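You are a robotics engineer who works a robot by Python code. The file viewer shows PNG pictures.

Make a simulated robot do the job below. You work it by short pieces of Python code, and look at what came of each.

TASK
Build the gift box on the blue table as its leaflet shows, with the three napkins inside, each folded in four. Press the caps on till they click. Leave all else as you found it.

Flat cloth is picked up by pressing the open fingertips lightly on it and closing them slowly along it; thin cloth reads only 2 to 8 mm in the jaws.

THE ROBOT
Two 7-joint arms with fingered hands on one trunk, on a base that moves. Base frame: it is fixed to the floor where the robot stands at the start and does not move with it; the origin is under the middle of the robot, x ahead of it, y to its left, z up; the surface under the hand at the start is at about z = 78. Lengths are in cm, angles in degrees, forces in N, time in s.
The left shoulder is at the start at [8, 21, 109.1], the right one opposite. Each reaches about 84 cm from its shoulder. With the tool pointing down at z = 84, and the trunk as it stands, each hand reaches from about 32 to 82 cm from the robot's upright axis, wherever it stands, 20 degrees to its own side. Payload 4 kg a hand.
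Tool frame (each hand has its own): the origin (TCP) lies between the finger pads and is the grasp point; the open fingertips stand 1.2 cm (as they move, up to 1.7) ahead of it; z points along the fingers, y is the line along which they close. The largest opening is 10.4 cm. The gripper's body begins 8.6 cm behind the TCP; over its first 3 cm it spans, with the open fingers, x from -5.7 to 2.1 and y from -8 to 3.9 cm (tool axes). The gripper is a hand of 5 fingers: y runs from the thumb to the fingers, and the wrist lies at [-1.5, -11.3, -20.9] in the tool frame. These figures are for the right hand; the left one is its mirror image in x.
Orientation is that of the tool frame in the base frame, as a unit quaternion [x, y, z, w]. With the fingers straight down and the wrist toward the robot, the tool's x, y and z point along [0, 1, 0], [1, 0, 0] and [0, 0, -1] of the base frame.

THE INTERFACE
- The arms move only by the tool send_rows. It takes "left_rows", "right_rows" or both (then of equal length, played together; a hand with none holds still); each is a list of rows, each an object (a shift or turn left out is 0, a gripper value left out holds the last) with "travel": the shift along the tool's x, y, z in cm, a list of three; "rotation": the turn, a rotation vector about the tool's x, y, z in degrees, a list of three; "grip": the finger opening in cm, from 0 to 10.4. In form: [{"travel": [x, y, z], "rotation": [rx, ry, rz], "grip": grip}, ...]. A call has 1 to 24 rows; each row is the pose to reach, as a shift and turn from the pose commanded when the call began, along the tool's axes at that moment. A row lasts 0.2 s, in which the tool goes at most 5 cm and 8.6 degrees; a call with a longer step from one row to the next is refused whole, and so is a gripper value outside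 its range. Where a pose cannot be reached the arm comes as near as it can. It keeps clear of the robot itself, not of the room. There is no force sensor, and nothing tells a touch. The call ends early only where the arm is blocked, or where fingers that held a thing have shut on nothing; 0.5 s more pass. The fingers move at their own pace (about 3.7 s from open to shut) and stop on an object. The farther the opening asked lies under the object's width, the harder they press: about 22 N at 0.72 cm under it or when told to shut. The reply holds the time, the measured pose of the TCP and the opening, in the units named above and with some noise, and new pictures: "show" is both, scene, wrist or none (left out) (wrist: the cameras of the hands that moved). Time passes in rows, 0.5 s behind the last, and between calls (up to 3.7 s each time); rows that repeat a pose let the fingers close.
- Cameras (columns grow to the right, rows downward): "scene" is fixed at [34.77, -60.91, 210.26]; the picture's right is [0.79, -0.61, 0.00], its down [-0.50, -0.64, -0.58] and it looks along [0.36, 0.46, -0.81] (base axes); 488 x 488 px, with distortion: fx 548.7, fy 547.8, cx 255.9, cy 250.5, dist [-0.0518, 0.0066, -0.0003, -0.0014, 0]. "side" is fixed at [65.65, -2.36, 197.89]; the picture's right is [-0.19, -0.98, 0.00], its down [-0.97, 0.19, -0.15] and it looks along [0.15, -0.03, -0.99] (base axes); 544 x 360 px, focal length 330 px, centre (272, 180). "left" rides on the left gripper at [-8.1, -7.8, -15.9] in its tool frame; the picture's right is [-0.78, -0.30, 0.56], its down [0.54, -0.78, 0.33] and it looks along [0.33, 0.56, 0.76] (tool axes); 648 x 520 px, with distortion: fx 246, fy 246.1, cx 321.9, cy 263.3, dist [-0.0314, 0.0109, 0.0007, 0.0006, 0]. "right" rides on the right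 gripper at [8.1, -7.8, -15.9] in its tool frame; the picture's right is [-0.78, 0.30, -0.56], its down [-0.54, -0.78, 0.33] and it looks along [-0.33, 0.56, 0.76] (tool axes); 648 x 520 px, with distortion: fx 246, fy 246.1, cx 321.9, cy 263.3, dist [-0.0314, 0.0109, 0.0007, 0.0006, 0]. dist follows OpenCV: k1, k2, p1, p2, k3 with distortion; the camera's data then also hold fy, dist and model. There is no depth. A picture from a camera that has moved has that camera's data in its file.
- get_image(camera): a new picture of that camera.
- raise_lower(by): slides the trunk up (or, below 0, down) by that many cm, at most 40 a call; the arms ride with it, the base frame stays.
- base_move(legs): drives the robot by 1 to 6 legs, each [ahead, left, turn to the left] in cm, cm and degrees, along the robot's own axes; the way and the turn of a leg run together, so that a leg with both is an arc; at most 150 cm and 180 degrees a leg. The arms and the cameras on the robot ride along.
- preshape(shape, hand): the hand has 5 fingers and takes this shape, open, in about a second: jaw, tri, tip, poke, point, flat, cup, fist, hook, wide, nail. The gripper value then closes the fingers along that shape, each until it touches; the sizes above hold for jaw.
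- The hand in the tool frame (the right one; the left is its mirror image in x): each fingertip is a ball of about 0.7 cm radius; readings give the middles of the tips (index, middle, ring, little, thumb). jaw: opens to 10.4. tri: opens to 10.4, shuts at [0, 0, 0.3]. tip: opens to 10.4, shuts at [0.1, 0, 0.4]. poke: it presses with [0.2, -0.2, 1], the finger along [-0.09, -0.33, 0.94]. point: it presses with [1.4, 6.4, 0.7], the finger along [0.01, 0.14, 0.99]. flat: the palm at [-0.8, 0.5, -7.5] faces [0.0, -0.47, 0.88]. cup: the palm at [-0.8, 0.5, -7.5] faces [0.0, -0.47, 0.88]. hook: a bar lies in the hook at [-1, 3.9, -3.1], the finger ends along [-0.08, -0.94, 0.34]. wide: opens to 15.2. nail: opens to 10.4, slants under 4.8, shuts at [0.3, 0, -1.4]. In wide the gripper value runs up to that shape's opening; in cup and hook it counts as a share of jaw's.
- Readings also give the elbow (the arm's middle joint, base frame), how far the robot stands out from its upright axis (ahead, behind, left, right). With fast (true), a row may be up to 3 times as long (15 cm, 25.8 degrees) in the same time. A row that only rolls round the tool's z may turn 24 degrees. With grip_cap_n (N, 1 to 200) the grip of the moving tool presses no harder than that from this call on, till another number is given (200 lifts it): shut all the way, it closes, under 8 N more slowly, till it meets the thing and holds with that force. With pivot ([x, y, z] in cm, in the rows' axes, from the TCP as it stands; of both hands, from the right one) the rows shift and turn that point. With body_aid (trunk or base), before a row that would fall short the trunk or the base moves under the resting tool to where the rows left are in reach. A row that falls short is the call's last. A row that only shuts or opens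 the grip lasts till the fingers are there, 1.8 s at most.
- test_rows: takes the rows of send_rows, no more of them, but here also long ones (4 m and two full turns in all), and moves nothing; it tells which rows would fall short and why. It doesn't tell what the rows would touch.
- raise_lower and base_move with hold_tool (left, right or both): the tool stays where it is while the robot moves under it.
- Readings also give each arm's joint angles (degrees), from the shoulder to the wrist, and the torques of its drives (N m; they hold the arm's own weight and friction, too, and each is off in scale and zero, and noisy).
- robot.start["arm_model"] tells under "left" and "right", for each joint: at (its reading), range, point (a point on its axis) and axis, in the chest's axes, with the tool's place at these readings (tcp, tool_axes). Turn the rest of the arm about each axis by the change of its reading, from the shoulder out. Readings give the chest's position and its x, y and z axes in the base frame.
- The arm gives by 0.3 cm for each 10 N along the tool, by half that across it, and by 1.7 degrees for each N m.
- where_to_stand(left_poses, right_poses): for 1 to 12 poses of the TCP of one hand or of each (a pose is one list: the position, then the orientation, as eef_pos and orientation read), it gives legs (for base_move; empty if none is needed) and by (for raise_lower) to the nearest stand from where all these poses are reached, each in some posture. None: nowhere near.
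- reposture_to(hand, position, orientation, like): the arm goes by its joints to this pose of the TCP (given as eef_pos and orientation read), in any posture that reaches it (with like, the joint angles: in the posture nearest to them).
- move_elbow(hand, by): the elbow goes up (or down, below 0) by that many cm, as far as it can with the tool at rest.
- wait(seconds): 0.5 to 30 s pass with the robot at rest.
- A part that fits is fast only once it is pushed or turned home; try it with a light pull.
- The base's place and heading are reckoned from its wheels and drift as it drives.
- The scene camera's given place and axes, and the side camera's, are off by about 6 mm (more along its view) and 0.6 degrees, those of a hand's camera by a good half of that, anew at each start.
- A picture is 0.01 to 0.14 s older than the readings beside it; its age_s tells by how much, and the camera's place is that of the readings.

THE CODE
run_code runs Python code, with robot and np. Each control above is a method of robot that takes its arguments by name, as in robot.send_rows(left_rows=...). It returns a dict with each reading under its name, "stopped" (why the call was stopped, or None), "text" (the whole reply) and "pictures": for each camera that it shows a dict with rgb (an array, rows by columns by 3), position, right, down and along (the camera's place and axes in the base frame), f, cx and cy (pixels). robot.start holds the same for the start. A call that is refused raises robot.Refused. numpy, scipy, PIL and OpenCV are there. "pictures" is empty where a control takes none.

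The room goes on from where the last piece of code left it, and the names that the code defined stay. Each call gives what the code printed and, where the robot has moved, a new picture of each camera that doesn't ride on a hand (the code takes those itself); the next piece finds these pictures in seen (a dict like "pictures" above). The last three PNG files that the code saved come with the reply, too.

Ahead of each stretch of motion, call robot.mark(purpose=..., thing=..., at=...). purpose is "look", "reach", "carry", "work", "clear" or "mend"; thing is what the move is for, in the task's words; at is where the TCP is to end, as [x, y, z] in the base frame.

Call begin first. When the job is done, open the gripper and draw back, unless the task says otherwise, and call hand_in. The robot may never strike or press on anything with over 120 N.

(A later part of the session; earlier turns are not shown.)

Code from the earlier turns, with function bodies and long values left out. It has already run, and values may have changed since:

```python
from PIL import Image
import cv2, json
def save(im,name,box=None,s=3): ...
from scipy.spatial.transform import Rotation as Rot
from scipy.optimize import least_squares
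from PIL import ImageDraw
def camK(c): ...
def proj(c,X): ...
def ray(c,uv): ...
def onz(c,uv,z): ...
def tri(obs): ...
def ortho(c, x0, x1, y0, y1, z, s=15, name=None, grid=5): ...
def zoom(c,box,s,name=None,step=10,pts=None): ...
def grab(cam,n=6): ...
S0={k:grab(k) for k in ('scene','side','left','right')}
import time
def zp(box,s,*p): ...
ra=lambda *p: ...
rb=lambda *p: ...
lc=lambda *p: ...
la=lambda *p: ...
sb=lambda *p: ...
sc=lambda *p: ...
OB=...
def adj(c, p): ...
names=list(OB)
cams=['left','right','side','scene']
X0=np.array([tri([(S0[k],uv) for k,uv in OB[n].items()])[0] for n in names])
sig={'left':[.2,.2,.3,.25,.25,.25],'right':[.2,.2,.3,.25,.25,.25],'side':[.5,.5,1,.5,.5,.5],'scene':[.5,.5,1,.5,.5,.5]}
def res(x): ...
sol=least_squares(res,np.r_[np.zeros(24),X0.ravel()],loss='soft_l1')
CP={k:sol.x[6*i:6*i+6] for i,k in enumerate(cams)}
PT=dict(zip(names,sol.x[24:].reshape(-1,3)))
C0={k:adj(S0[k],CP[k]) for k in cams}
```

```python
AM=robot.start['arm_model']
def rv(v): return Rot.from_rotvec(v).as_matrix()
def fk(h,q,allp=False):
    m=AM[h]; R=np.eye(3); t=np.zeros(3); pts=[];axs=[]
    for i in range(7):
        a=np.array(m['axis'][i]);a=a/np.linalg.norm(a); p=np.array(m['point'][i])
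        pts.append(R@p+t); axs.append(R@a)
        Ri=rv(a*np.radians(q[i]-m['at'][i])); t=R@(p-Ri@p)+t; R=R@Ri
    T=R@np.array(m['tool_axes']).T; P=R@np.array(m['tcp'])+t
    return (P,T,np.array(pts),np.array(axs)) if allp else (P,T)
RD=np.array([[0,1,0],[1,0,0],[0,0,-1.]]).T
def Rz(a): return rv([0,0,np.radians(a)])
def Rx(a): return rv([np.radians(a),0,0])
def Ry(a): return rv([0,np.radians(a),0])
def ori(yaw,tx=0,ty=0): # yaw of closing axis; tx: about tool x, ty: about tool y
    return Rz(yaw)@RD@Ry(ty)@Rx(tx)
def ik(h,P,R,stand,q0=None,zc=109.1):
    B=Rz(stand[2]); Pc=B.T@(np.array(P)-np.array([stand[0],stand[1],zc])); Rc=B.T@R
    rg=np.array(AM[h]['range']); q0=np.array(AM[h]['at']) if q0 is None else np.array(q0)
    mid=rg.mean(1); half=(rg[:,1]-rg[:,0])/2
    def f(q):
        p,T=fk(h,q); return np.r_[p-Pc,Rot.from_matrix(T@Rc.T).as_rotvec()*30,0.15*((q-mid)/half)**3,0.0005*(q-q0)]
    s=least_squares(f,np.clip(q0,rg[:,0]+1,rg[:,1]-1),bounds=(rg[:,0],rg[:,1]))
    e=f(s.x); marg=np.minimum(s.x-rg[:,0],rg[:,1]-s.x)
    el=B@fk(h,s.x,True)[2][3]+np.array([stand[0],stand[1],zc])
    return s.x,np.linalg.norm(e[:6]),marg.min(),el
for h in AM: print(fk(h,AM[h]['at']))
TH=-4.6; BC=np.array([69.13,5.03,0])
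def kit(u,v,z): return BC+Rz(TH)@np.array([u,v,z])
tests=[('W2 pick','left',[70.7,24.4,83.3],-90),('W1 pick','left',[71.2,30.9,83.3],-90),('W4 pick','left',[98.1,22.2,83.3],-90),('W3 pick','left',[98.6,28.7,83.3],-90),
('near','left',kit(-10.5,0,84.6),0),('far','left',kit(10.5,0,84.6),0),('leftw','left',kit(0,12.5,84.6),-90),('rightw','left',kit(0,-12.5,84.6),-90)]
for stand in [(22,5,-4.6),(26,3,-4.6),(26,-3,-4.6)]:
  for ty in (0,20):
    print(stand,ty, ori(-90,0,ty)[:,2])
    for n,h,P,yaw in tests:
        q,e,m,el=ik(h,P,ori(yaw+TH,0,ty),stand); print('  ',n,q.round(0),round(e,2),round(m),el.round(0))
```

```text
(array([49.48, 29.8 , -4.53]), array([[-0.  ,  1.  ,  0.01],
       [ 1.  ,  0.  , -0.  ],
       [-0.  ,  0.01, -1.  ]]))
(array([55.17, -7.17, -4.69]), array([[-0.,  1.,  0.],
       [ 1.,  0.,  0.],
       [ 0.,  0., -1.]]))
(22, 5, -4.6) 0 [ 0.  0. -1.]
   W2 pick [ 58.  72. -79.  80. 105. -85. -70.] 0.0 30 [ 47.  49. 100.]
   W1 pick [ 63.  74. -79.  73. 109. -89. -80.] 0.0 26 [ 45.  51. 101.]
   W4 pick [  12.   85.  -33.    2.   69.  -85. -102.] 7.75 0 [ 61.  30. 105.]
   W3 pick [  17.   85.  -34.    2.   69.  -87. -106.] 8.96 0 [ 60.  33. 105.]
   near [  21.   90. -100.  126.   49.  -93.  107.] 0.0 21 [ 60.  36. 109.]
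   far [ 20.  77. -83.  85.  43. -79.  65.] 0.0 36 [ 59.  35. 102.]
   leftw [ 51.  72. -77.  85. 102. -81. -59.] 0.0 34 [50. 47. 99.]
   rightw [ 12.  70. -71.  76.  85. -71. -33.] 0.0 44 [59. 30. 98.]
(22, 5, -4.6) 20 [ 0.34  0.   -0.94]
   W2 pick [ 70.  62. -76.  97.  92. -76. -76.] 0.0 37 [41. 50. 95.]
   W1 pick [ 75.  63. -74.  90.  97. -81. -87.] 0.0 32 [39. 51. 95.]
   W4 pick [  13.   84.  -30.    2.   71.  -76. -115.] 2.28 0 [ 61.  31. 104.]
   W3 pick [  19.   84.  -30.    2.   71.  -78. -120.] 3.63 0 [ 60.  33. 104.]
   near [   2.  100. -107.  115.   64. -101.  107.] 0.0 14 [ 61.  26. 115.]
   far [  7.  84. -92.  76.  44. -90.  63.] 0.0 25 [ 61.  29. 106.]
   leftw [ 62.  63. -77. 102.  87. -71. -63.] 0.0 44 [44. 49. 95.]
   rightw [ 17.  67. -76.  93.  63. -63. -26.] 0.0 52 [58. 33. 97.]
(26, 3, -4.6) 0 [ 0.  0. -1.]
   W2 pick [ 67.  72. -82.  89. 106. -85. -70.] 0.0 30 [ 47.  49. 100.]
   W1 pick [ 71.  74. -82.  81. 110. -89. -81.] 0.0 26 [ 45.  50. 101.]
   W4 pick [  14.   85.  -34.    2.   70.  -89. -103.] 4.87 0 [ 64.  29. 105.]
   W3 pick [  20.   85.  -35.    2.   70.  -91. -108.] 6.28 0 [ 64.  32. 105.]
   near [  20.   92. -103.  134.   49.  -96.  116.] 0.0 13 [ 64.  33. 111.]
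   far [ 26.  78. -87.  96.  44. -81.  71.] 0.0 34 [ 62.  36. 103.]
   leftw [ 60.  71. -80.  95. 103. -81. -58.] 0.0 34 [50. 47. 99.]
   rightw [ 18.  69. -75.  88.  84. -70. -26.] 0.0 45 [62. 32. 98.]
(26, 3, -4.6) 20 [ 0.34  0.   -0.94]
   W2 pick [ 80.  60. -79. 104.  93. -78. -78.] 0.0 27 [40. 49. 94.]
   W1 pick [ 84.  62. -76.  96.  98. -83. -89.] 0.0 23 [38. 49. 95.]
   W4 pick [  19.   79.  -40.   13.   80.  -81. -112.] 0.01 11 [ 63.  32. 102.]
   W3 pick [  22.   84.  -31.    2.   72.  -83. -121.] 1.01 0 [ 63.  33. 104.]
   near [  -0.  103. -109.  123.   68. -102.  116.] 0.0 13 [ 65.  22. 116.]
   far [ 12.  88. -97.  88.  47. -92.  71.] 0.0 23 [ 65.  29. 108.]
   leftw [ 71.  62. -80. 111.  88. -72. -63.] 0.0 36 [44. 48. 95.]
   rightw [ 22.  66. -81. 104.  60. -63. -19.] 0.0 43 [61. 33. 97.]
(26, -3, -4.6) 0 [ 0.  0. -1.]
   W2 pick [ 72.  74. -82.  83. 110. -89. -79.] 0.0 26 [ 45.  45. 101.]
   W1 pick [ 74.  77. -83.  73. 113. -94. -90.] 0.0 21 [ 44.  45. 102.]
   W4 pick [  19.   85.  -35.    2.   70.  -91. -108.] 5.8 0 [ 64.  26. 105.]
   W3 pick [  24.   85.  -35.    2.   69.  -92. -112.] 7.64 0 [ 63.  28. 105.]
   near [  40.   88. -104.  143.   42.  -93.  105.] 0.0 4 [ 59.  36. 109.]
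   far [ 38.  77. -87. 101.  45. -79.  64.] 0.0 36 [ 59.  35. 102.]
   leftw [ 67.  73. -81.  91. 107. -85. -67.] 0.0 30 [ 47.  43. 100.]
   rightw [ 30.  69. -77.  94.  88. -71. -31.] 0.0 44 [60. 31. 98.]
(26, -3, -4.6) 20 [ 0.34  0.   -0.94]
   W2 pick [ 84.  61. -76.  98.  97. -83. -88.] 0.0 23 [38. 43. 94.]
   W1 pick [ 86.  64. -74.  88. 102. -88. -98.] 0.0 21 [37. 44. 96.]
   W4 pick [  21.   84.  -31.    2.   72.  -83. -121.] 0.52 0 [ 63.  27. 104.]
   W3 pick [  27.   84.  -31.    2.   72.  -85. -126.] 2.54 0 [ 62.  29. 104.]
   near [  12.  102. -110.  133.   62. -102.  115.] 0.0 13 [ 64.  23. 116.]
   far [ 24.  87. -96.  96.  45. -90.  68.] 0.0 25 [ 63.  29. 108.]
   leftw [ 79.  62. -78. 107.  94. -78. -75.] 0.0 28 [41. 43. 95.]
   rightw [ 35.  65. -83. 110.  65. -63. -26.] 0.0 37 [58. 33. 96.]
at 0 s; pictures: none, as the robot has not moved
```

```python
def tokit(X): return (np.asarray(X)-BC)@Rz(TH)
def korth(c,u0,u1,v0,v1,z,s,name=None,grid=1,frame=None):
    us=np.arange(u1,u0,-1/s)-.5/s; vs=np.arange(v1,v0,-1/s)-.5/s
    U,V=np.meshgrid(us,vs,indexing='ij')
    o,th=frame if frame else (BC,TH)
    X=np.stack([U,V,np.full_like(U,z)],-1)@Rz(th).T+o
    uv=proj(c,X).astype(np.float32)
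    I=Image.fromarray(cv2.remap(c['rgb'],uv[...,0],uv[...,1],cv2.INTER_CUBIC)); D=ImageDraw.Draw(I,'RGBA')
    if grid:
      for x in np.arange(np.ceil(u0/grid)*grid,u1,grid):
        D.line([(0,(u1-x)*s),(I.width,(u1-x)*s)],fill=(0,255,255,60)); D.text((2,(u1-x)*s),f'{x:g}',fill=(0,255,0))
      for y in np.arange(np.ceil(v0/grid)*grid,v1,grid):
        D.line([((v1-y)*s,0),((v1-y)*s,I.height)],fill=(0,255,255,60)); D.text(((v1-y)*s+2,2),f'{y:g}',fill=(0,255,0))
    if name:I.save(name)
    return I
def mont(ims,name,cols=2):
    w=max(i.width for i in ims);h=max(i.height for i in ims);rows=(len(ims)+cols-1)//cols
    M=Image.new('RGB',(w*cols,h*rows))
    for k,i in enumerate(ims): M.paste(i,((k%cols)*w,(k//cols)*h))
    M.save(name)
ims=[]
for k,u,v in [('left',10.5,-12.5),('left',-10.5,12.5),('left',10.5,12.5),('right',-10.5,12.5),('right',-10.5,-12.5),('right',10.5,12.5)]:
    ims.append(korth(C0[k],u-2.5,u+2.5,v-2.5,v+2.5,86.5,90,grid=.5))
mont(ims,'a.png',3)
for stand in [(26,5,-4.6),(27,7,-4.6)]:
  for ty in (25,30):
    for n,h,P,yaw in tests[2:4]+tests[6:]:
        q,e,m,el=ik(h,P,ori(yaw+TH,0,ty),stand); print(stand,ty,n,q.round(0),round(e,2),round(m),el.round(0))
  for n,h,P,yaw in tests[4:5]:
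        q,e,m,el=ik(h,P,ori(yaw+TH,0,0),stand); print(stand,n,q.round(0),round(e,2),round(m),el.round(0))
```

```text
(26, 5, -4.6) 25 W4 pick [  24.   74.  -46.   28.   84.  -76. -106.] 0.0 26 [62. 36. 99.]
(26, 5, -4.6) 25 W3 pick [  24.   78.  -39.   14.   81.  -80. -118.] 0.01 12 [ 62.  36. 102.]
(26, 5, -4.6) 25 leftw [ 71.  59. -82. 115.  81. -69. -62.] 0.0 32 [44. 49. 94.]
(26, 5, -4.6) 25 rightw [ 18.  65. -81. 104.  52. -63. -15.] 0.0 43 [61. 34. 96.]
(26, 5, -4.6) 30 W4 pick [  28.   70.  -48.   37.   85.  -72. -106.] 0.0 35 [60. 37. 98.]
(26, 5, -4.6) 30 W3 pick [  29.   73.  -43.   26.   85.  -76. -117.] 0.0 24 [61. 38. 99.]
(26, 5, -4.6) 30 leftw [ 74.  56. -83. 118.  77. -67. -65.] 0.0 29 [42. 49. 92.]
(26, 5, -4.6) 30 rightw [ 19.  64. -83. 107.  44. -62. -14.] 0.0 40 [61. 34. 96.]
(26, 5, -4.6) near [  15.   93. -102.  131.   51.  -96.  118.] 0.0 16 [ 64.  32. 111.]
(27, 7, -4.6) 25 W4 pick [  25.   72.  -50.   35.   85.  -74. -101.] 0.0 33 [62. 38. 99.]
(27, 7, -4.6) 25 W3 pick [  27.   75.  -46.   26.   85.  -79. -111.] 0.0 24 [ 62.  40. 100.]
(27, 7, -4.6) 25 leftw [ 69.  60. -84. 117.  79. -67. -56.] 0.0 30 [46. 51. 94.]
(27, 7, -4.6) 25 rightw [ 14.  66. -81. 103.  50. -63. -12.] 0.0 44 [63. 34. 97.]
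(27, 7, -4.6) 30 W4 pick [  29.   68.  -51.   43.   84.  -70. -101.] 0.0 41 [61. 40. 97.]
(27, 7, -4.6) 30 W3 pick [  31.   71.  -47.   34.   86.  -75. -111.] 0.0 32 [61. 41. 98.]
(27, 7, -4.6) 30 leftw [ 73.  57. -86. 121.  74. -64. -59.] 0.0 26 [44. 51. 93.]
(27, 7, -4.6) 30 rightw [ 14.  64. -83. 106.  42. -63. -10.] 0.0 41 [63. 34. 96.]
(27, 7, -4.6) near [   8.   94. -102.  129.   54.  -97.  122.] 0.0 18 [ 66.  31. 112.]
at 0 s; pictures: a.png
```

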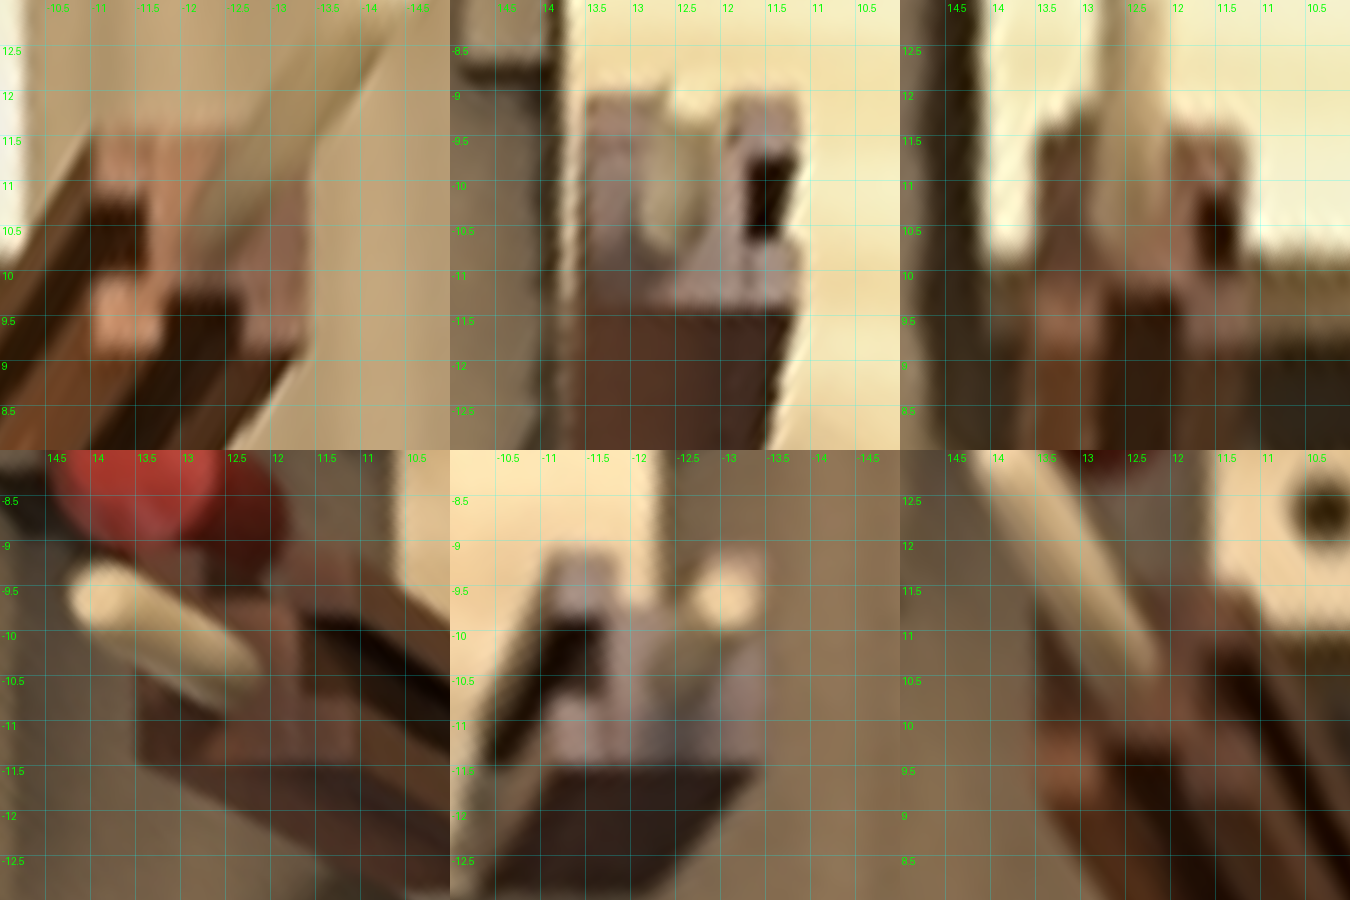

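```python
src=r'''
from scipy.ndimage import map_coordinates
def prism(poly,z0,z1,o=(0,0,0),R=np.eye(3)):
    poly=np.array(poly,float); n=len(poly)
    V=np.r_[np.c_[poly,np.full(n,z0)],np.c_[poly,np.full(n,z1)]]
    return V@R.T+np.array(o)
def rect(a,b): return [(a,b),(-a,b),(-a,-b),(a,-b)]
def pedges(V,top=True,vert=True,bot=True):
    n=len(V)//2; E=[]
    for i in range(n):
        j=(i+1)%n
        if top:E.append((V[n+i],V[n+j]))
        if bot:E.append((V[i],V[j]))
        if vert:E.append((V[i],V[n+i]))
    return E
def boxocc(o,R,lo,hi): return (np.array(o,float),R,np.array(lo,float),np.array(hi,float))
def visible(cpos,X,occ,eps=0.03):
    vis=np.ones(len(X),bool)
    for o,R,lo,hi in occ:
        a=(X-o)@R; b=(cpos-o)@R; d=b-a; d[np.abs(d)<1e-9]=1e-9
        t1=(lo+eps-a)/d; t2=(hi-eps-a)/d
        tn=np.minimum(t1,t2).max(1); tf=np.maximum(t1,t2).min(1)
        vis&=~((tn<tf)&(tf>0)&(tn<1))
    return vis
def postpoly(p):
    a,b,w,s,d=p['a'],p['b'],p['pw'],p['sw']/2,p['sd']
    ca,cb=a-w/2+p['so'],b-w/2+p['so']
    return [(a,b),(a-w,b),(a-w,cb+s),(a-w+d,cb+s),(a-w+d,cb-s),(a-w,cb-s),(a-w,b-w),(ca-s,b-w),(ca-s,b-w+d),(ca+s,b-w+d),(ca+s,b-w),(a,b-w)]
def cyl_sil(c0,r,z0,z1,cpos):
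    d=np.array([cpos[0]-c0[0],cpos[1]-c0[1],0]); d/=np.linalg.norm(d); n=np.array([-d[1],d[0],0])
    return [(np.array([c0[0],c0[1],z0])+s*r*n,np.array([c0[0],c0[1],z1])+s*r*n) for s in (1,-1)]
def circ(c0,r,R=np.eye(3),n=16):
    P=np.array([[r*np.cos(t),r*np.sin(t),0] for t in np.linspace(0,2*np.pi,n+1)])@R.T+c0
    return list(zip(P[:-1],P[1:]))
def measure(c,A,B,occ,mask=None,rng=2.0,gmin=6,step=2.0,mind=2.2,trim=1.2):
    # A,B: segment ends; returns segment index, fraction, measured uv, normal, strength
    K,d,R,t=camK(c); H,W=c['rgb'].shape[:2]
    idx=[];fr=[]
    ok=(((A-t)@R[2])>3)&(((B-t)@R[2])>3)
    L=np.linalg.norm(proj(c,A)-proj(c,B),axis=1)
    for i in np.where(ok)[0]:
        l=min(L[i],900)
        if l<0.8: continue
        if l<2*trim+1: f=np.array([.5])
        else:
            n=max(1,int((l-2*trim)/step)+1); f=(np.linspace(trim,l-trim,n) if n>1 else np.array([l/2]))/l
        idx+= [i]*len(f); fr+=list(f)
    idx=np.array(idx,int);fr=np.array(fr)
    X=A[idx]+(B[idx]-A[idx])*fr[:,None]
    Y=(X-t)@R.T
    uv=proj(c,X); v=visible(t,X,occ)&(uv[:,0]>5)&(uv[:,0]<W-6)&(uv[:,1]>5)&(uv[:,1]<H-6)&(np.hypot(Y[:,0],Y[:,1])<1.9*Y[:,2])
    idx,fr,X,uv=idx[v],fr[v],X[v],uv[v]
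    if mask is not None and len(uv):
        v=~mask[uv[:,1].round().astype(int),uv[:,0].round().astype(int)]; idx,fr,X,uv=idx[v],fr[v],X[v],uv[v]
    if len(uv)<2: return idx[:0],fr[:0],uv[:0],uv[:0],fr[:0]
    T=proj(c,X+(B[idx]-A[idx])*1e-3)-uv; T/=np.linalg.norm(T,axis=1)[:,None]; N=np.c_[-T[:,1],T[:,0]]
    from scipy.spatial import cKDTree
    bad=np.zeros(len(uv),bool)
    for i,j in cKDTree(uv).query_pairs(mind+1):
        dn=abs((uv[i]-uv[j])@N[i])
        if idx[i]!=idx[j] and abs(T[i]@T[j])>0.8 and 0.3<dn<mind and abs((uv[i]-uv[j])@T[i])<1.5: bad[i]=bad[j]=True
    s=np.arange(-rng-1.5,rng+1.51,0.25); im=c['rgb'].astype(np.float32)
    prof=0
    for tt in (-.7,0,.7):
        Q=uv[:,None,:]+N[:,None,:]*s[None,:,None]+T[:,None,:]*tt
        prof=prof+cv2.remap(im,Q[...,0].astype(np.float32),Q[...,1].astype(np.float32),cv2.INTER_CUBIC)/3
    g=np.linalg.norm(prof[:,4:]-prof[:,:-4],axis=2)/np.sqrt(3); sg=s[2:-2]
    w=np.exp(-0.5*(sg/(rng*1.2))**2)
    pk=np.zeros_like(g); m=(g[:,1:-1]>=g[:,:-2])&(g[:,1:-1]>=g[:,2:]); pk[:,1:-1]=np.where(m,g[:,1:-1],0)
    pk[:,np.abs(sg)>rng]=0
    k=(pk*w).argmax(1); r=np.arange(len(k)); st=pk[r,k]; k=np.clip(k,2,len(sg)-3)
    g0,g1,g2=g[r,k-2],g[r,k],g[r,k+2]; den=g0-2*g1+g2; den[den>-1e-6]=-1e-6
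    off=sg[k]+np.clip(0.5*(g0-g2)/den,-1,1)*0.5
    v=(st>gmin)&~bad
    return idx[v],fr[v],(uv+N*off[:,None])[v],N[v],st[v]
def drawfit(c,A,B,M,box,s,name=None,occ=None):
    I=zoom(c,box,s); D=ImageDraw.Draw(I,'RGBA'); t=camK(c)[3]
    f=np.linspace(0,1,25)
    for a,b in zip(A,B):
        X=a+(b-a)*f[:,None]; uv=(proj(c,X)-box[:2]+.5)*s
        v=visible(t,X,occ) if occ else np.ones(25,bool)
        for i in range(24):
            if v[i] and v[i+1] and np.abs(uv[i:i+2]).max()<5000: D.line([tuple(uv[i]),tuple(uv[i+1])],fill=(0,255,255,200))
    if M is not None:
        for p in (M[2]-box[:2]+.5)*s: D.ellipse([p[0]-1,p[1]-1,p[0]+1,p[1]+1],fill=(255,0,255,255))
    if name:I.save(name)
    return I
'''
open('edge.py','w').write(src); exec(src)
PAR=dict(bx=69.13,by=5.03,bt=-4.6,a=11.5,b=13.5,pw=2.4,sw=.9,sd=.6,so=0,zf=80.55,zp=86.5,pa=10.5,pb=12.5,pr=.38,zb=79.18,zt=77.95,
 lx=96.58,ly=2.88,lt=-4.6,la=12,lb=14,zl=81.74,hr=.5,wt=.75,wh=6.1,wL=23.1,wS=19.1,
 W1x=71.2,W1y=30.88,W1t=-4.5,W2x=70.7,W2y=24.42,W2t=-4.6,W3x=98.6,W3y=28.7,W3t=-4.6,W4x=98.07,W4y=22.25,W4t=-4.6,W1r=0,W2r=0,W3r=0,W4r=0,
 kx=82.87,ky=6.96,kt=-4.4,ka=26.95,kb=26.85,tx=55.47,ty=38.25,tt=-4.5,td=64.2,
 cNLx=64.39,cNLy=21.99,cFLx=91.18,cFLy=19.95,cNRx=66.64,cNRy=-12.89,cFRx=97.86,cFRy=-13.61,cr=1.05,ch=2.1)
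def model(p,cpos,st):
    E=[];occ=[];tag=[]
    def add(e,t): E.extend(e); tag.extend([t]*len(e))
    o=np.array([p['bx'],p['by'],0]);R=Rz(p['bt'])
    add(pedges(prism(rect(p['a'],p['b']),p['zb'],p['zf'],o,R),vert=False,bot=False),'base'); occ.append(boxocc(o,R,[-p['a'],-p['b'],p['zb']],[p['a'],p['b'],p['zf']]))
    pp=np.array(postpoly(p))
    for su in (1,-1):
        for sv in (1,-1):
            add(pedges(prism(pp*[su,sv],p['zf'],p['zp'],o,R)),'post')
            x=[pp[0][0],pp[9][0],pp[8][0],pp[3][0],pp[1][0]]; y=[pp[0][1],pp[2][1],pp[5][1],pp[8][1],pp[6][1]]
            for (xa,xb,ya,yb) in [(x[3],x[0],y[3],y[0]),(x[4],x[0],y[1],y[0]),(x[1],x[0],y[4],y[0]),(x[4],x[2],y[4],y[2])]:
                occ.append(boxocc(o,R,[min(su*xa,su*xb),min(sv*ya,sv*yb),p['zf']],[max(su*xa,su*xb),max(sv*ya,sv*yb),p['zp']]))
            c0=o+R@[su*p['pa'],sv*p['pb'],0]
            add(cyl_sil(c0,p['pr'],p['zp']+.2,p['zp']+1.8,cpos),'pin')
            d=cpos-c0; occ.append(boxocc(c0,Rz(np.degrees(np.arctan2(d[1],d[0]))),[-.3,-p['pr'],p['zp']],[.3,p['pr'],p['zp']+2.6]))
    if st.get('lid','home')=='home':
        o2=np.array([p['lx'],p['ly'],0]);R2=Rz(p['lt'])
        add(pedges(prism(rect(p['la'],p['lb']),p['zl']-.8,p['zl'],o2,R2),vert=False,bot=False),'lid'); occ.append(boxocc(o2,R2,[-p['la'],-p['lb'],p['zl']-.8],[p['la'],p['lb'],p['zl']]))
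        occ.append(boxocc(o2,R2,[-1.7,-1.7,p['zl']],[1.7,1.7,p['zl']+3.2]))
        for su in (1,-1):
            for sv in (1,-1): add(circ(o2+R2@[su*p['pa'],sv*p['pb'],p['zl']],p['hr'],n=8),'hole')
    for w in ('W1','W2','W3','W4'):
        L=(p['wL'] if w in('W1','W2') else p['wS'])/2; s=st.get(w,'home')
        if isinstance(s,str):
            if s=='home': ow=np.array([p[w+'x'],p[w+'y'],p['zb']]);Rw=Rz(p[w+'t'])@Rx(p[w+'r'])
            elif s=='gone': continue
            else:
                ca,cb=p['a']-p['pw']/2,p['b']-p['pw']/2
                uvz={'near':(-ca,0,90),'far':(ca,0,90),'left':(0,cb,0),'right':(0,-cb,0)}[s]
                ow=o+R@[uvz[0],uvz[1],p['zf']];Rw=R@Rz(uvz[2])
        else: ow,Rw=s(p)
        add(pedges(prism(rect(L,p['wt']/2),0,p['wh'],ow,Rw),bot=not(isinstance(s,str) and s=='home')),w if not(isinstance(s,str) and s!='home') else 'set'); occ.append(boxocc(ow,Rw,[-L,-p['wt']/2,0],[L,p['wt']/2,p['wh']]))
    ok=np.array([p['kx'],p['ky'],0]);Rk=Rz(p['kt'])
    add(pedges(prism(rect(p['ka'],p['kb']),p['zt'],p['zb'],ok,Rk),vert=False,bot=False),'board'); occ.append(boxocc(ok,Rk,[-p['ka'],-p['kb'],p['zt']],[p['ka'],p['kb'],p['zb']]))
    ot=np.array([p['tx'],p['ty'],p['zt']]);Rt=Rz(p['tt'])
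    add([(ot,ot+Rt@[p['td'],0,0]),(ot,ot+Rt@[0,-65,0]),(ot+Rt@[0,-65,0],ot+Rt@[0,-130,0])],'table')
    for k in ('cNL','cFL','cNR','cFR'):
        if st.get(k,'home')=='home':
            c0=np.array([p[k+'x'],p[k+'y'],0]); add(cyl_sil(c0,p['cr'],p['zb']+.1,p['zb']+p['ch']-.4,cpos),k)
            d=cpos-c0; occ.append(boxocc(c0,Rz(np.degrees(np.arctan2(d[1],d[0]))),[-p['cr'],-p['cr'],p['zb']],[p['cr'],p['cr'],p['zb']+p['ch']]))
    E=np.array(E); return E[:,0],E[:,1],occ,np.array(tag)
# hand masks
def handmask(c,h):
    poly=np.array([(322,240),(345,218),(390,200),(415,202),(470,232),(560,285),(648,290),(648,520),(540,520),(465,420),(410,340),(335,385),(290,398),(277,385),(295,345),(335,310),(350,280),(355,268),(325,255)])
    if h=='left': poly=poly*[-1,1]+[644,5]
    m=np.zeros((520,648),np.uint8); cv2.fillPoly(m,[poly.astype(np.int32)],1)
    return cv2.dilate(m,np.ones((9,9),np.uint8))>0
def armmask(c,r,stand=None):
    m=np.zeros(c['rgb'].shape[:2],np.uint8); t=camK(c)[3]
    for h in ('left','right'):
        P=np.array(r[h+'_eef_pos']);R=Rot.from_quat(r[h+'_orientation']).as_matrix(); sx=1 if h=='right' else -1
        T=lambda x,y,z:P+R@np.array([sx*x,y,z])
        W=T(-1.5,-11.3,-20.9); el=np.array(r[h+'_elbow'])
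        segs=[(el,W,6),(W,T(-1.5,-2,-9),6),(T(-1.5,-2,-9),T(-1.5,3,-6),4.8),(W,T(8.1,-7.8,-17),3.2)]
        tips=np.array(r[h+'_fingertips'])
        for k in range(4): segs.append((P+R@tips[k],T(sx*tips[k][0],4,-6),1.4))
        segs.append((P+R@tips[4],T(0,-4,-7),1.8))
        for a,b,rad in segs:
            for f in np.linspace(0,1,14):
                X=a+(b-a)*f; dep=(X-t)@c['along']
                if dep<8: continue
                uv=proj(c,X)
                if np.abs(uv).max()<2000: cv2.circle(m,(int(uv[0]),int(uv[1])),int(rad*c['f']/dep)+2,1,-1)
    return m>0
for k,box,s,n in [('left',(290,0,648,340),4,'a.png'),('right',(0,10,380,390),3.6,'b.png'),('scene',(100,160,390,420),5,'c.png')]:
    c=C0[k];A,B,occ,tag=model(PAR,c['position'],{})
    M=measure(c,A,B,occ,handmask(c,k) if k in AM else armmask(c,robot.start)); print(len(M[0]))
    drawfit(c,A,B,M,np.array(box),s,n,occ) if False else drawfit(c,A,B,M,box,s,n,occ)
```

```text
2007
2015
743
at 0 s; pictures: a.png, b.png, c.png
```

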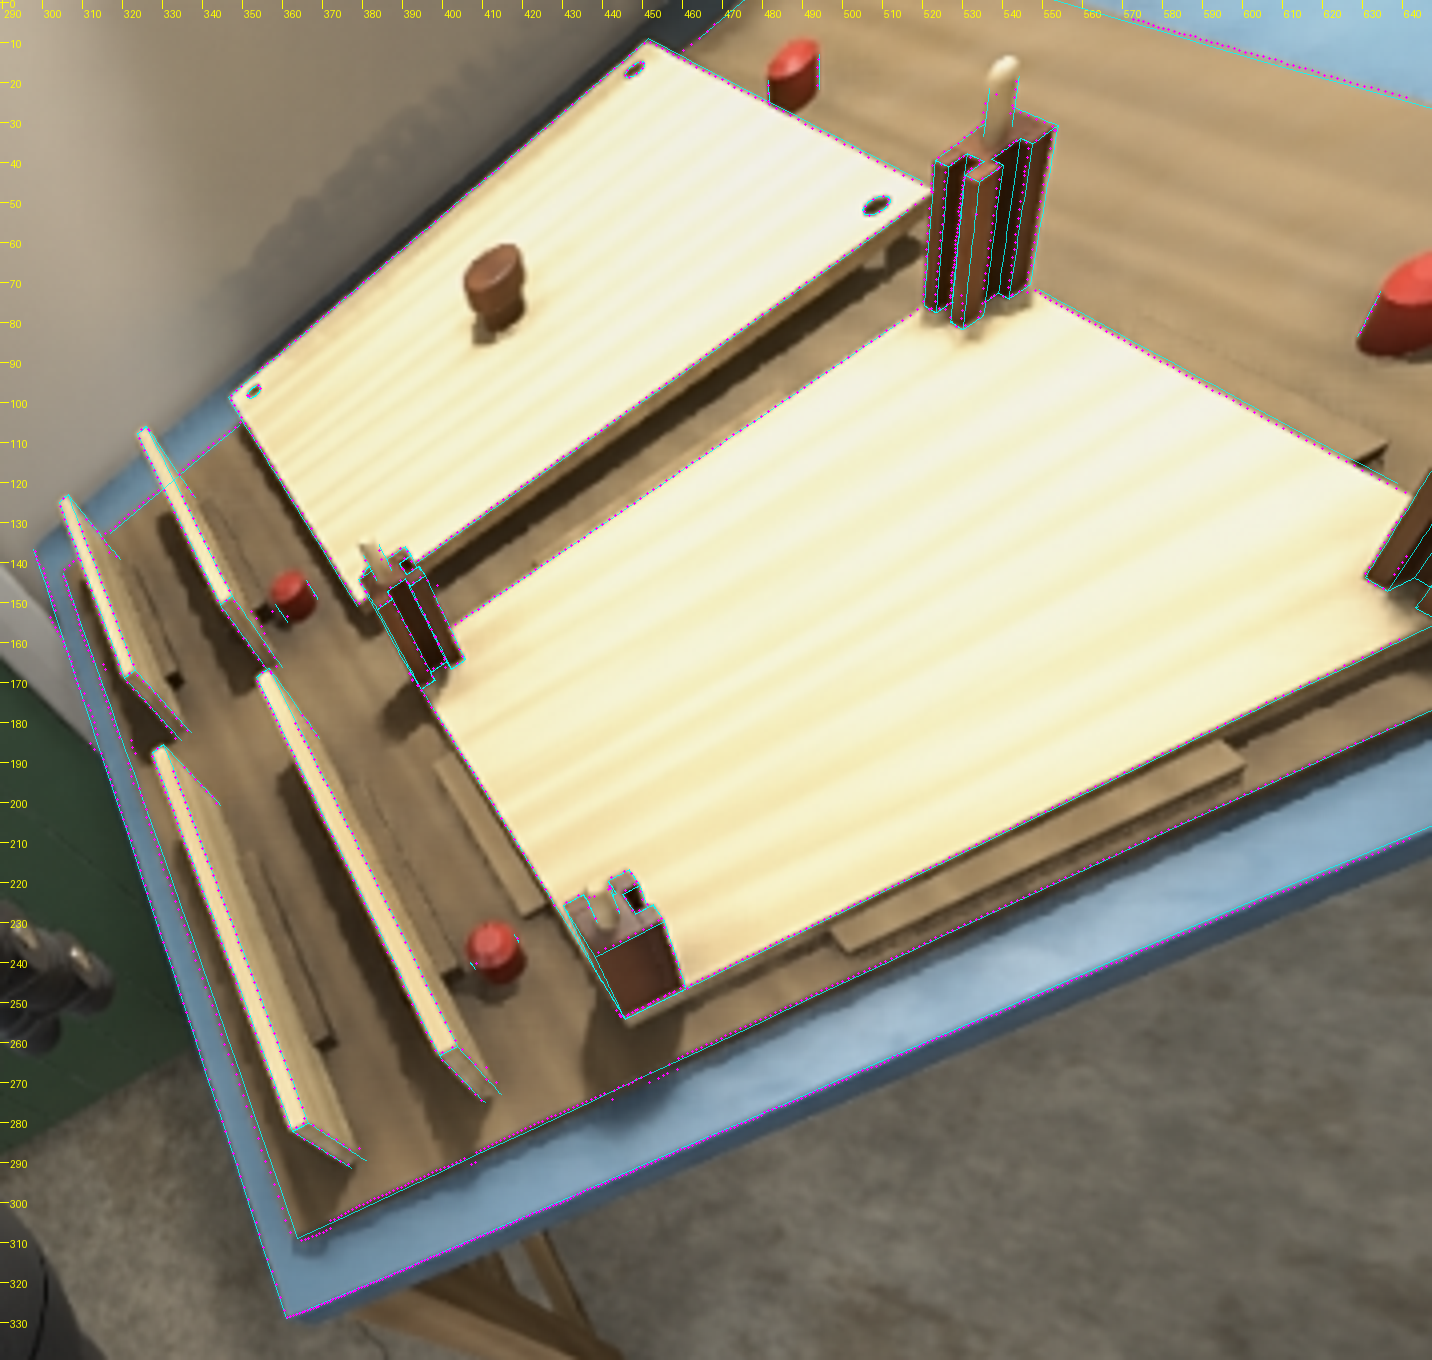

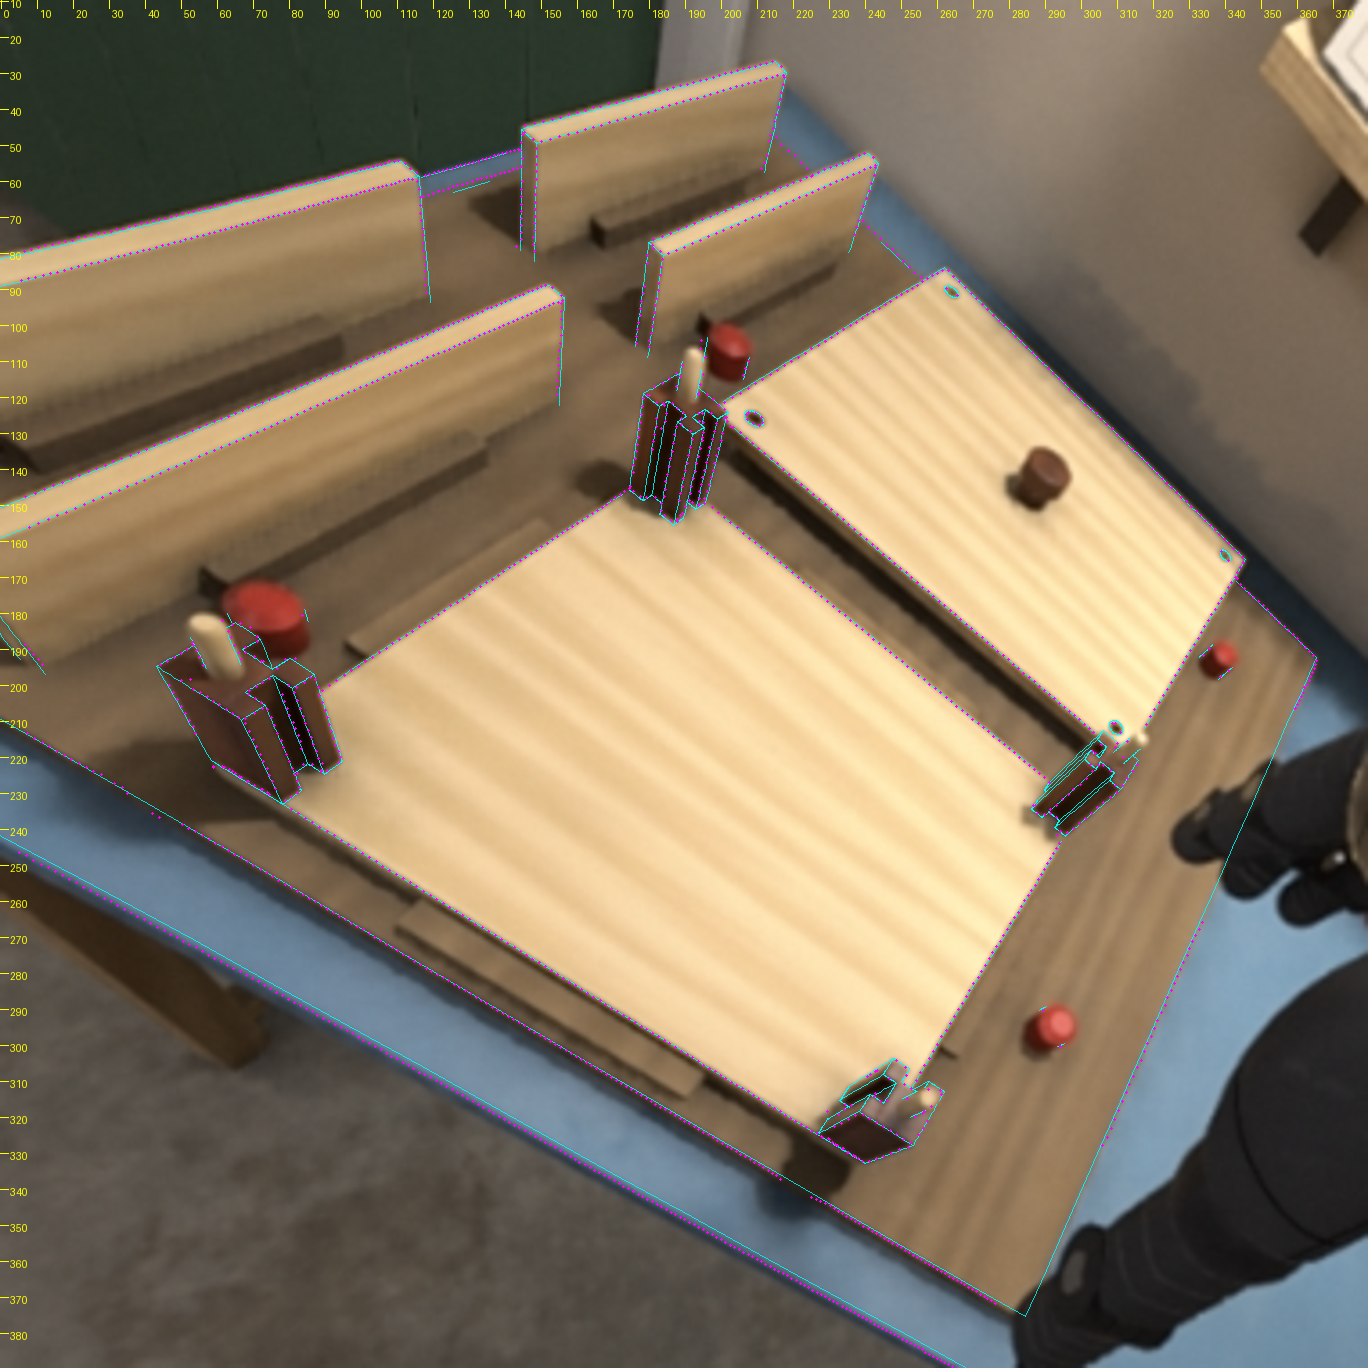

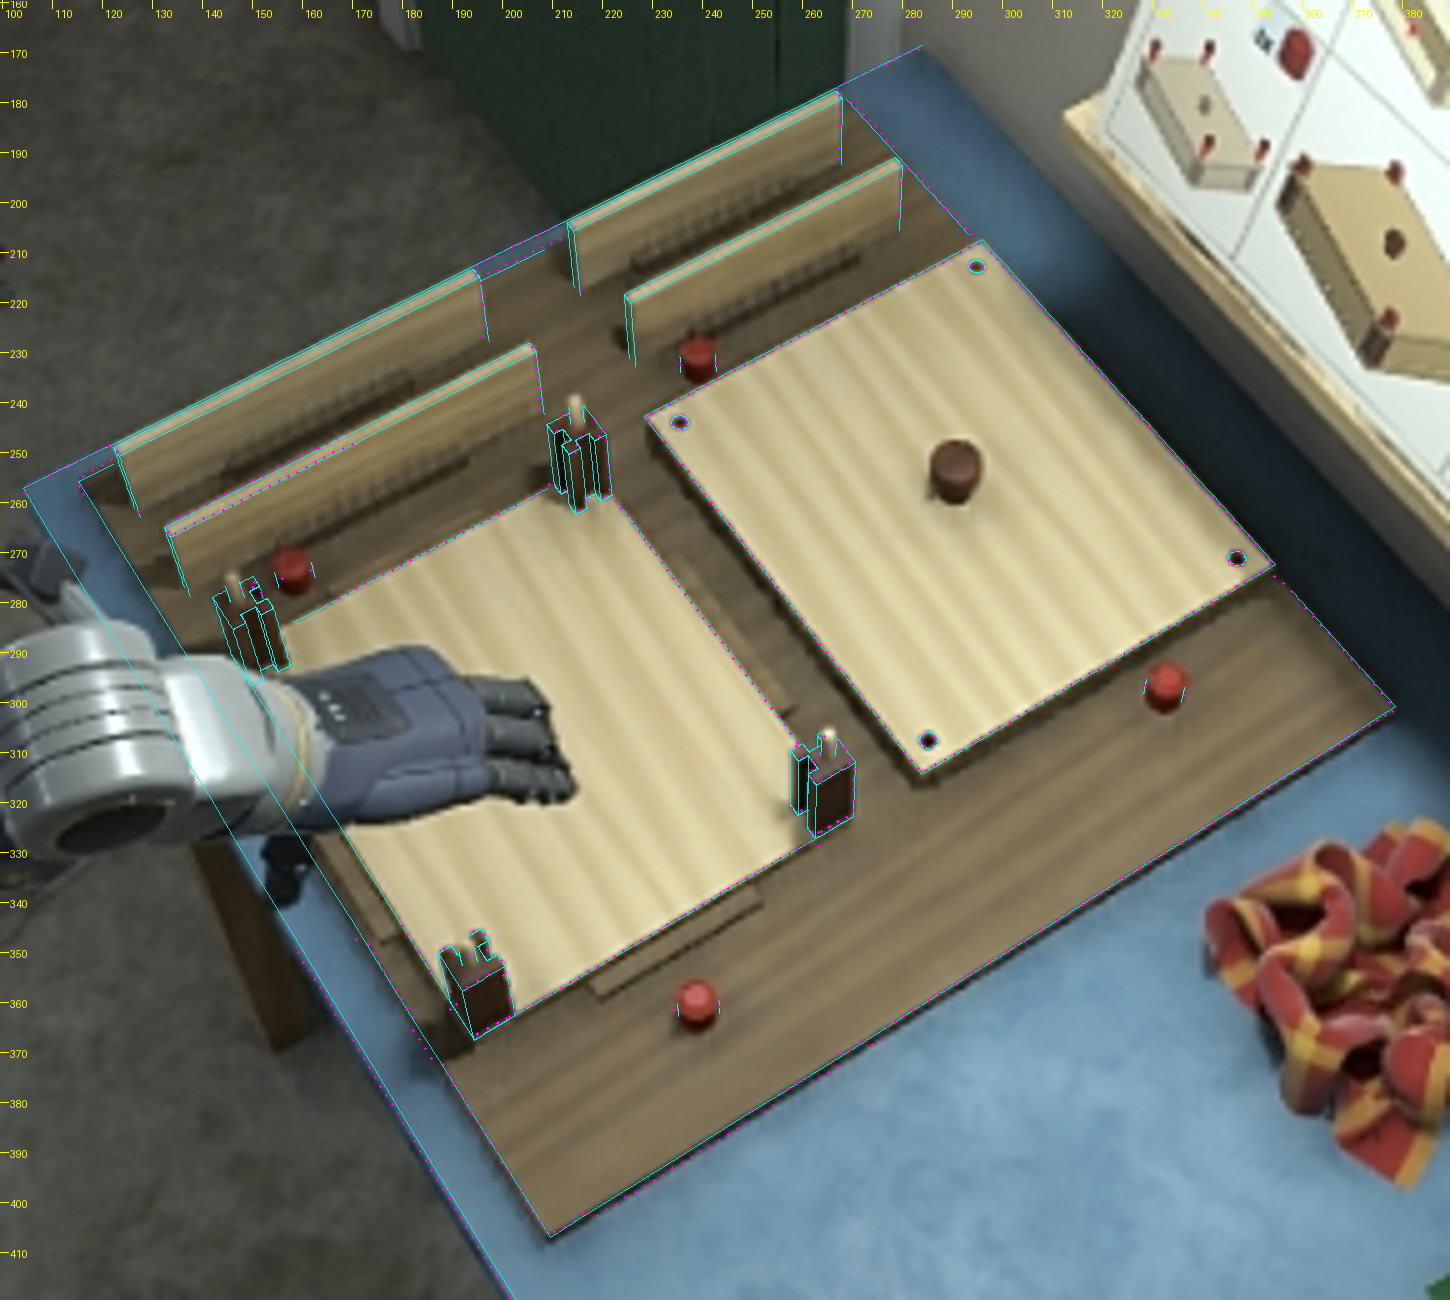

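```python
src=r'''
PIV=np.array([70.,0,0])
def standT(p,k):
    if k==0: return np.eye(3),np.zeros(3)
    R=Rz(p[f's{k}t']); return R,PIV-R@PIV+np.array([p[f's{k}x'],p[f's{k}y'],0])
def vcam(p,v):
    c=adj(v['c'],[p[f"{v['cam']}{i}"] for i in range(6)])
    if v['cam'] in AM:
        R,t=standT(p,v['stand']); n=np.array([p.get(f"v{v['id']}_{i}",0) for i in range(6)])
        Rn=rv(np.radians(n[3:])); c['position']=R@(c['position']+n[:3])+t
        for k in ('right','down','along'): c[k]=R@Rn@c[k]
    return c
def fit(views,free,iters=3,rngs=(2,1.5,1.2,1.2,1.2,1.2),p=None,verbose=True,tags=None,sig0=0.25):
    p=PAR if p is None else p
    free=list(free)
    for it in range(iters):
        Ms=[]
        for v in views:
            c=vcam(p,v); A,B,occ,tag=model(p,c['position'],v['st'])
            M=measure(c,A,B,occ+v.get('occ',[]),v['mask'],rng=rngs[min(it,len(rngs)-1)])
            keep=np.ones(len(M[0]),bool)
            if tags is not None: keep&=np.isin(tag[M[0]],tags)
            keep&=~np.isin(tag[M[0]],v.get('skip',[]))
            M=tuple(m[keep] for m in M)
            cnt=np.bincount(M[0],minlength=len(A))[M[0]]
            w=np.minimum(1,M[4]/25)*np.sqrt(np.minimum(1,8/np.maximum(cnt,1)))/sig0
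            w=w*np.where(np.isin(tag[M[0]],['table','board']),.4,1)
            Ms.append((M,w,c['position'],tag[M[0]]))
        def rview(p,i,AB=None):
            v=views[i];M,w,cp,_=Ms[i]; c=vcam(p,v)
            A,B=AB if AB is not None else model(p,cp,v['st'])[:2]
            X=A[M[0]]+(B[M[0]]-A[M[0]])*M[1][:,None]
            return ((proj(c,X)-M[2])*M[3]).sum(1),(A,B)
        for gn in range(2):
            Hs=np.zeros((len(free),len(free))); g=np.zeros(len(free)); stats=[]
            for i,v in enumerate(views):
                if len(Ms[i][1])==0: stats.append('-');continue
                r0,AB=rview(p,i); w=Ms[i][1]/np.sqrt(1+(r0/(0.35 if it>0 else 1))**2); J=np.zeros((len(r0),len(free)))
                for j,k in enumerate(free):
                    iscam=k[:-1] in cams or (k[0]=='v' and '_' in k) or (k[0]=='s' and k[1].isdigit())
                    if iscam:
                        if k[:-1] in cams and k[:-1]!=v['cam']: continue
                        if k[0]=='v' and not k.startswith(f"v{v['id']}_"): continue
                        if k[0]=='s' and k[1].isdigit() and (v['cam'] not in AM or k[:-1]!=f"s{v['stand']}"): continue
                    q=dict(p);q[k]=p[k]+1e-3; J[:,j]=(rview(q,i,AB if iscam else None)[0]-r0)/1e-3
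                Jw=J*w[:,None]; Hs+=Jw.T@Jw; g+=Jw.T@(r0*w); stats.append(f"{v['cam']}{v['id']}:{len(r0)}/{np.median(np.abs(r0)):.2f}")
            for j,k in enumerate(free):
                m,s=PRI.get(k,(p[k],3.)); Hs[j,j]+=1/s**2; g[j]+=(p[k]-m)/s**2
            dx=-np.linalg.solve(Hs,g)
            for j,k in enumerate(free): p[k]+=dx[j]
    sd=np.sqrt(np.diag(np.linalg.inv(Hs)))
    if verbose:
        print(' '.join(stats)); print(', '.join(f'{k}={p[k]:.2f}({s:.2f})' for k,s in zip(free,sd) if verbose==2 or not(k[0]=='v' and '_' in k)))
    return Ms
def addview(c,cam,r,st):
    v=dict(c=c,cam=cam,stand=STAND,st=dict(st),id=len(VIEWS),r=r)
    if cam in AM:
        for i in range(6): PAR[f"v{v['id']}_{i}"]=0.; PRI[f"v{v['id']}_{i}"]=(0,.05 if i<3 else .06)
        other={k:r[k] for k in r if k!='pictures'}
        v['mask']=handmask(c,cam)|armmask2(c,r,'left' if cam=='right' else 'right')
    else: v['mask']=armmask(adj(c,[PAR[f'{cam}{i}'] for i in range(6)]),r)
    VIEWS.append(v); return v
def armmask2(c,r,h):
    r2=dict(r); o='left' if h=='right' else 'right'
    for k in ('eef_pos','orientation','elbow'): r2[o+'_'+k]=r[h+'_'+k]
    r2[o+'_fingertips']=r[h+'_fingertips']
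    return armmask(c,r2)
def vfree(vs): return [f"v{v['id']}_{i}" for v in vs if v['cam'] in AM for i in range(6)]
def showfit(v,box=None,s=2,name='a.png',p=None):
    p=PAR if p is None else p
    c=vcam(p,v);A,B,occ,tag=model(p,c['position'],v['st'])
    box=box or (0,0,c['rgb'].shape[1],c['rgb'].shape[0])
    return drawfit(c,A,B,None,box,s,name,occ)
'''
open('fit.py','w').write(src); exec(src)
PRI={};VIEWS=[];STAND=0;ST={}
for k in cams:
    for i in range(6): PAR[f'{k}{i}']=CP[k][i]; PRI[f'{k}{i}']=(0,sig[k][i])
for k in cams: addview(S0[k],k,robot.start,ST)
for k in ('W1r','W2r','W3r','W4r'): PRI[k]=(0,1.)
GEO=[k for k in PAR if not(k[:-1] in cams or k[0]=='v') and k not in('td',)]
CAMP=[f'{k}{i}' for k in cams for i in range(6)]
t0=time.time(); fit(VIEWS,GEO+CAMP+vfree(VIEWS),3); print(time.time()-t0)
# noise of told pose against camera pose
for h in AM:
    c=S0[h]; R=Rot.from_quat(robot.start[h+'_orientation']).as_matrix(); P=np.array(robot.start[h+'_eef_pos'])
    print(h,R.T@(c['position']-P),np.array([R.T@c[k] for k in('right','down','along')]).round(4).tolist())
```

```text
left0:1944/0.08 right1:1974/0.10 side2:1074/0.16 scene3:891/0.09
bx=69.27(0.20), by=4.94(0.15), bt=-4.60(0.15), a=11.50(0.06), b=13.49(0.08), pw=2.36(0.01), sw=0.92(0.01), sd=0.57(0.01), so=-0.00(0.00), zf=80.49(0.31), zp=86.46(0.28), pa=10.53(0.06), pb=12.51(0.07), pr=0.41(0.01), zb=79.23(0.32), zt=77.95(0.34), lx=96.74(0.32), ly=2.74(0.20), lt=-4.57(0.15), la=11.98(0.07), lb=13.95(0.08), zl=81.67(0.30), hr=0.44(0.01), wt=0.80(0.01), wh=5.93(0.06), wL=23.04(0.13), wS=19.04(0.11), W1x=71.36(0.22), W1y=30.89(0.20), W1t=-4.50(0.15), W2x=70.86(0.22), W2y=24.41(0.18), W2t=-4.53(0.15), W3x=98.78(0.34), W3y=28.72(0.22), W3t=-4.65(0.16), W4x=98.24(0.34), W4y=22.22(0.21), W4t=-4.66(0.16), W1r=0.15(0.25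), W2r=0.14(0.22), W3r=0.49(0.25), W4r=0.32(0.26), kx=82.97(0.26), ky=6.84(0.17), kt=-4.54(0.16), ka=26.99(0.16), kb=26.99(0.15), tx=55.45(0.19), ty=38.13(0.24), tt=-4.59(0.15), cNLx=64.19(0.20), cNLy=21.86(0.17), cFLx=91.36(0.31), cFLy=19.88(0.19), cNRx=66.66(0.20), cNRy=-13.02(0.20), cFRx=98.10(0.33), cFRy=-13.79(0.24), cr=1.04(0.01), ch=2.25(3.00), left0=-0.13(0.15), left1=-0.03(0.16), left2=0.07(0.19), left3=-0.39(0.10), left4=-0.16(0.08), left5=0.18(0.12), right0=0.03(0.15), right1=0.25(0.14), right2=-0.04(0.19), right3=-0.04(0.10), right4=0.35(0.08), right5=0.06(0.12), side0=-0.26(0.31), side1=-0.24(0.31), side2=0.86(0.42), side3=0.47(0.14), side4=0.08(0.15), side5=0.14(0.15), scene0=0.21(0.29), scene1=-0.40(0.23), scene2=0.35(0.62), scene3=-0.50(0.07), scene4=-0.09(0.10), scene5=-0.09(0.12)
1.8078455924987793
left [ -8.09  -7.85 -15.74] [[-0.7762, -0.296, 0.5567], [0.5347, -0.7769, 0.3325], [0.3341, 0.5558, 0.7612]]
right [  8.21  -7.81 -15.9 ] [[-0.7756, 0.2963, -0.5573], [-0.5356, -0.7761, 0.3328], [-0.3339, 0.5567, 0.7607]]
at 0 s; pictures: none, as the robot has not moved
```

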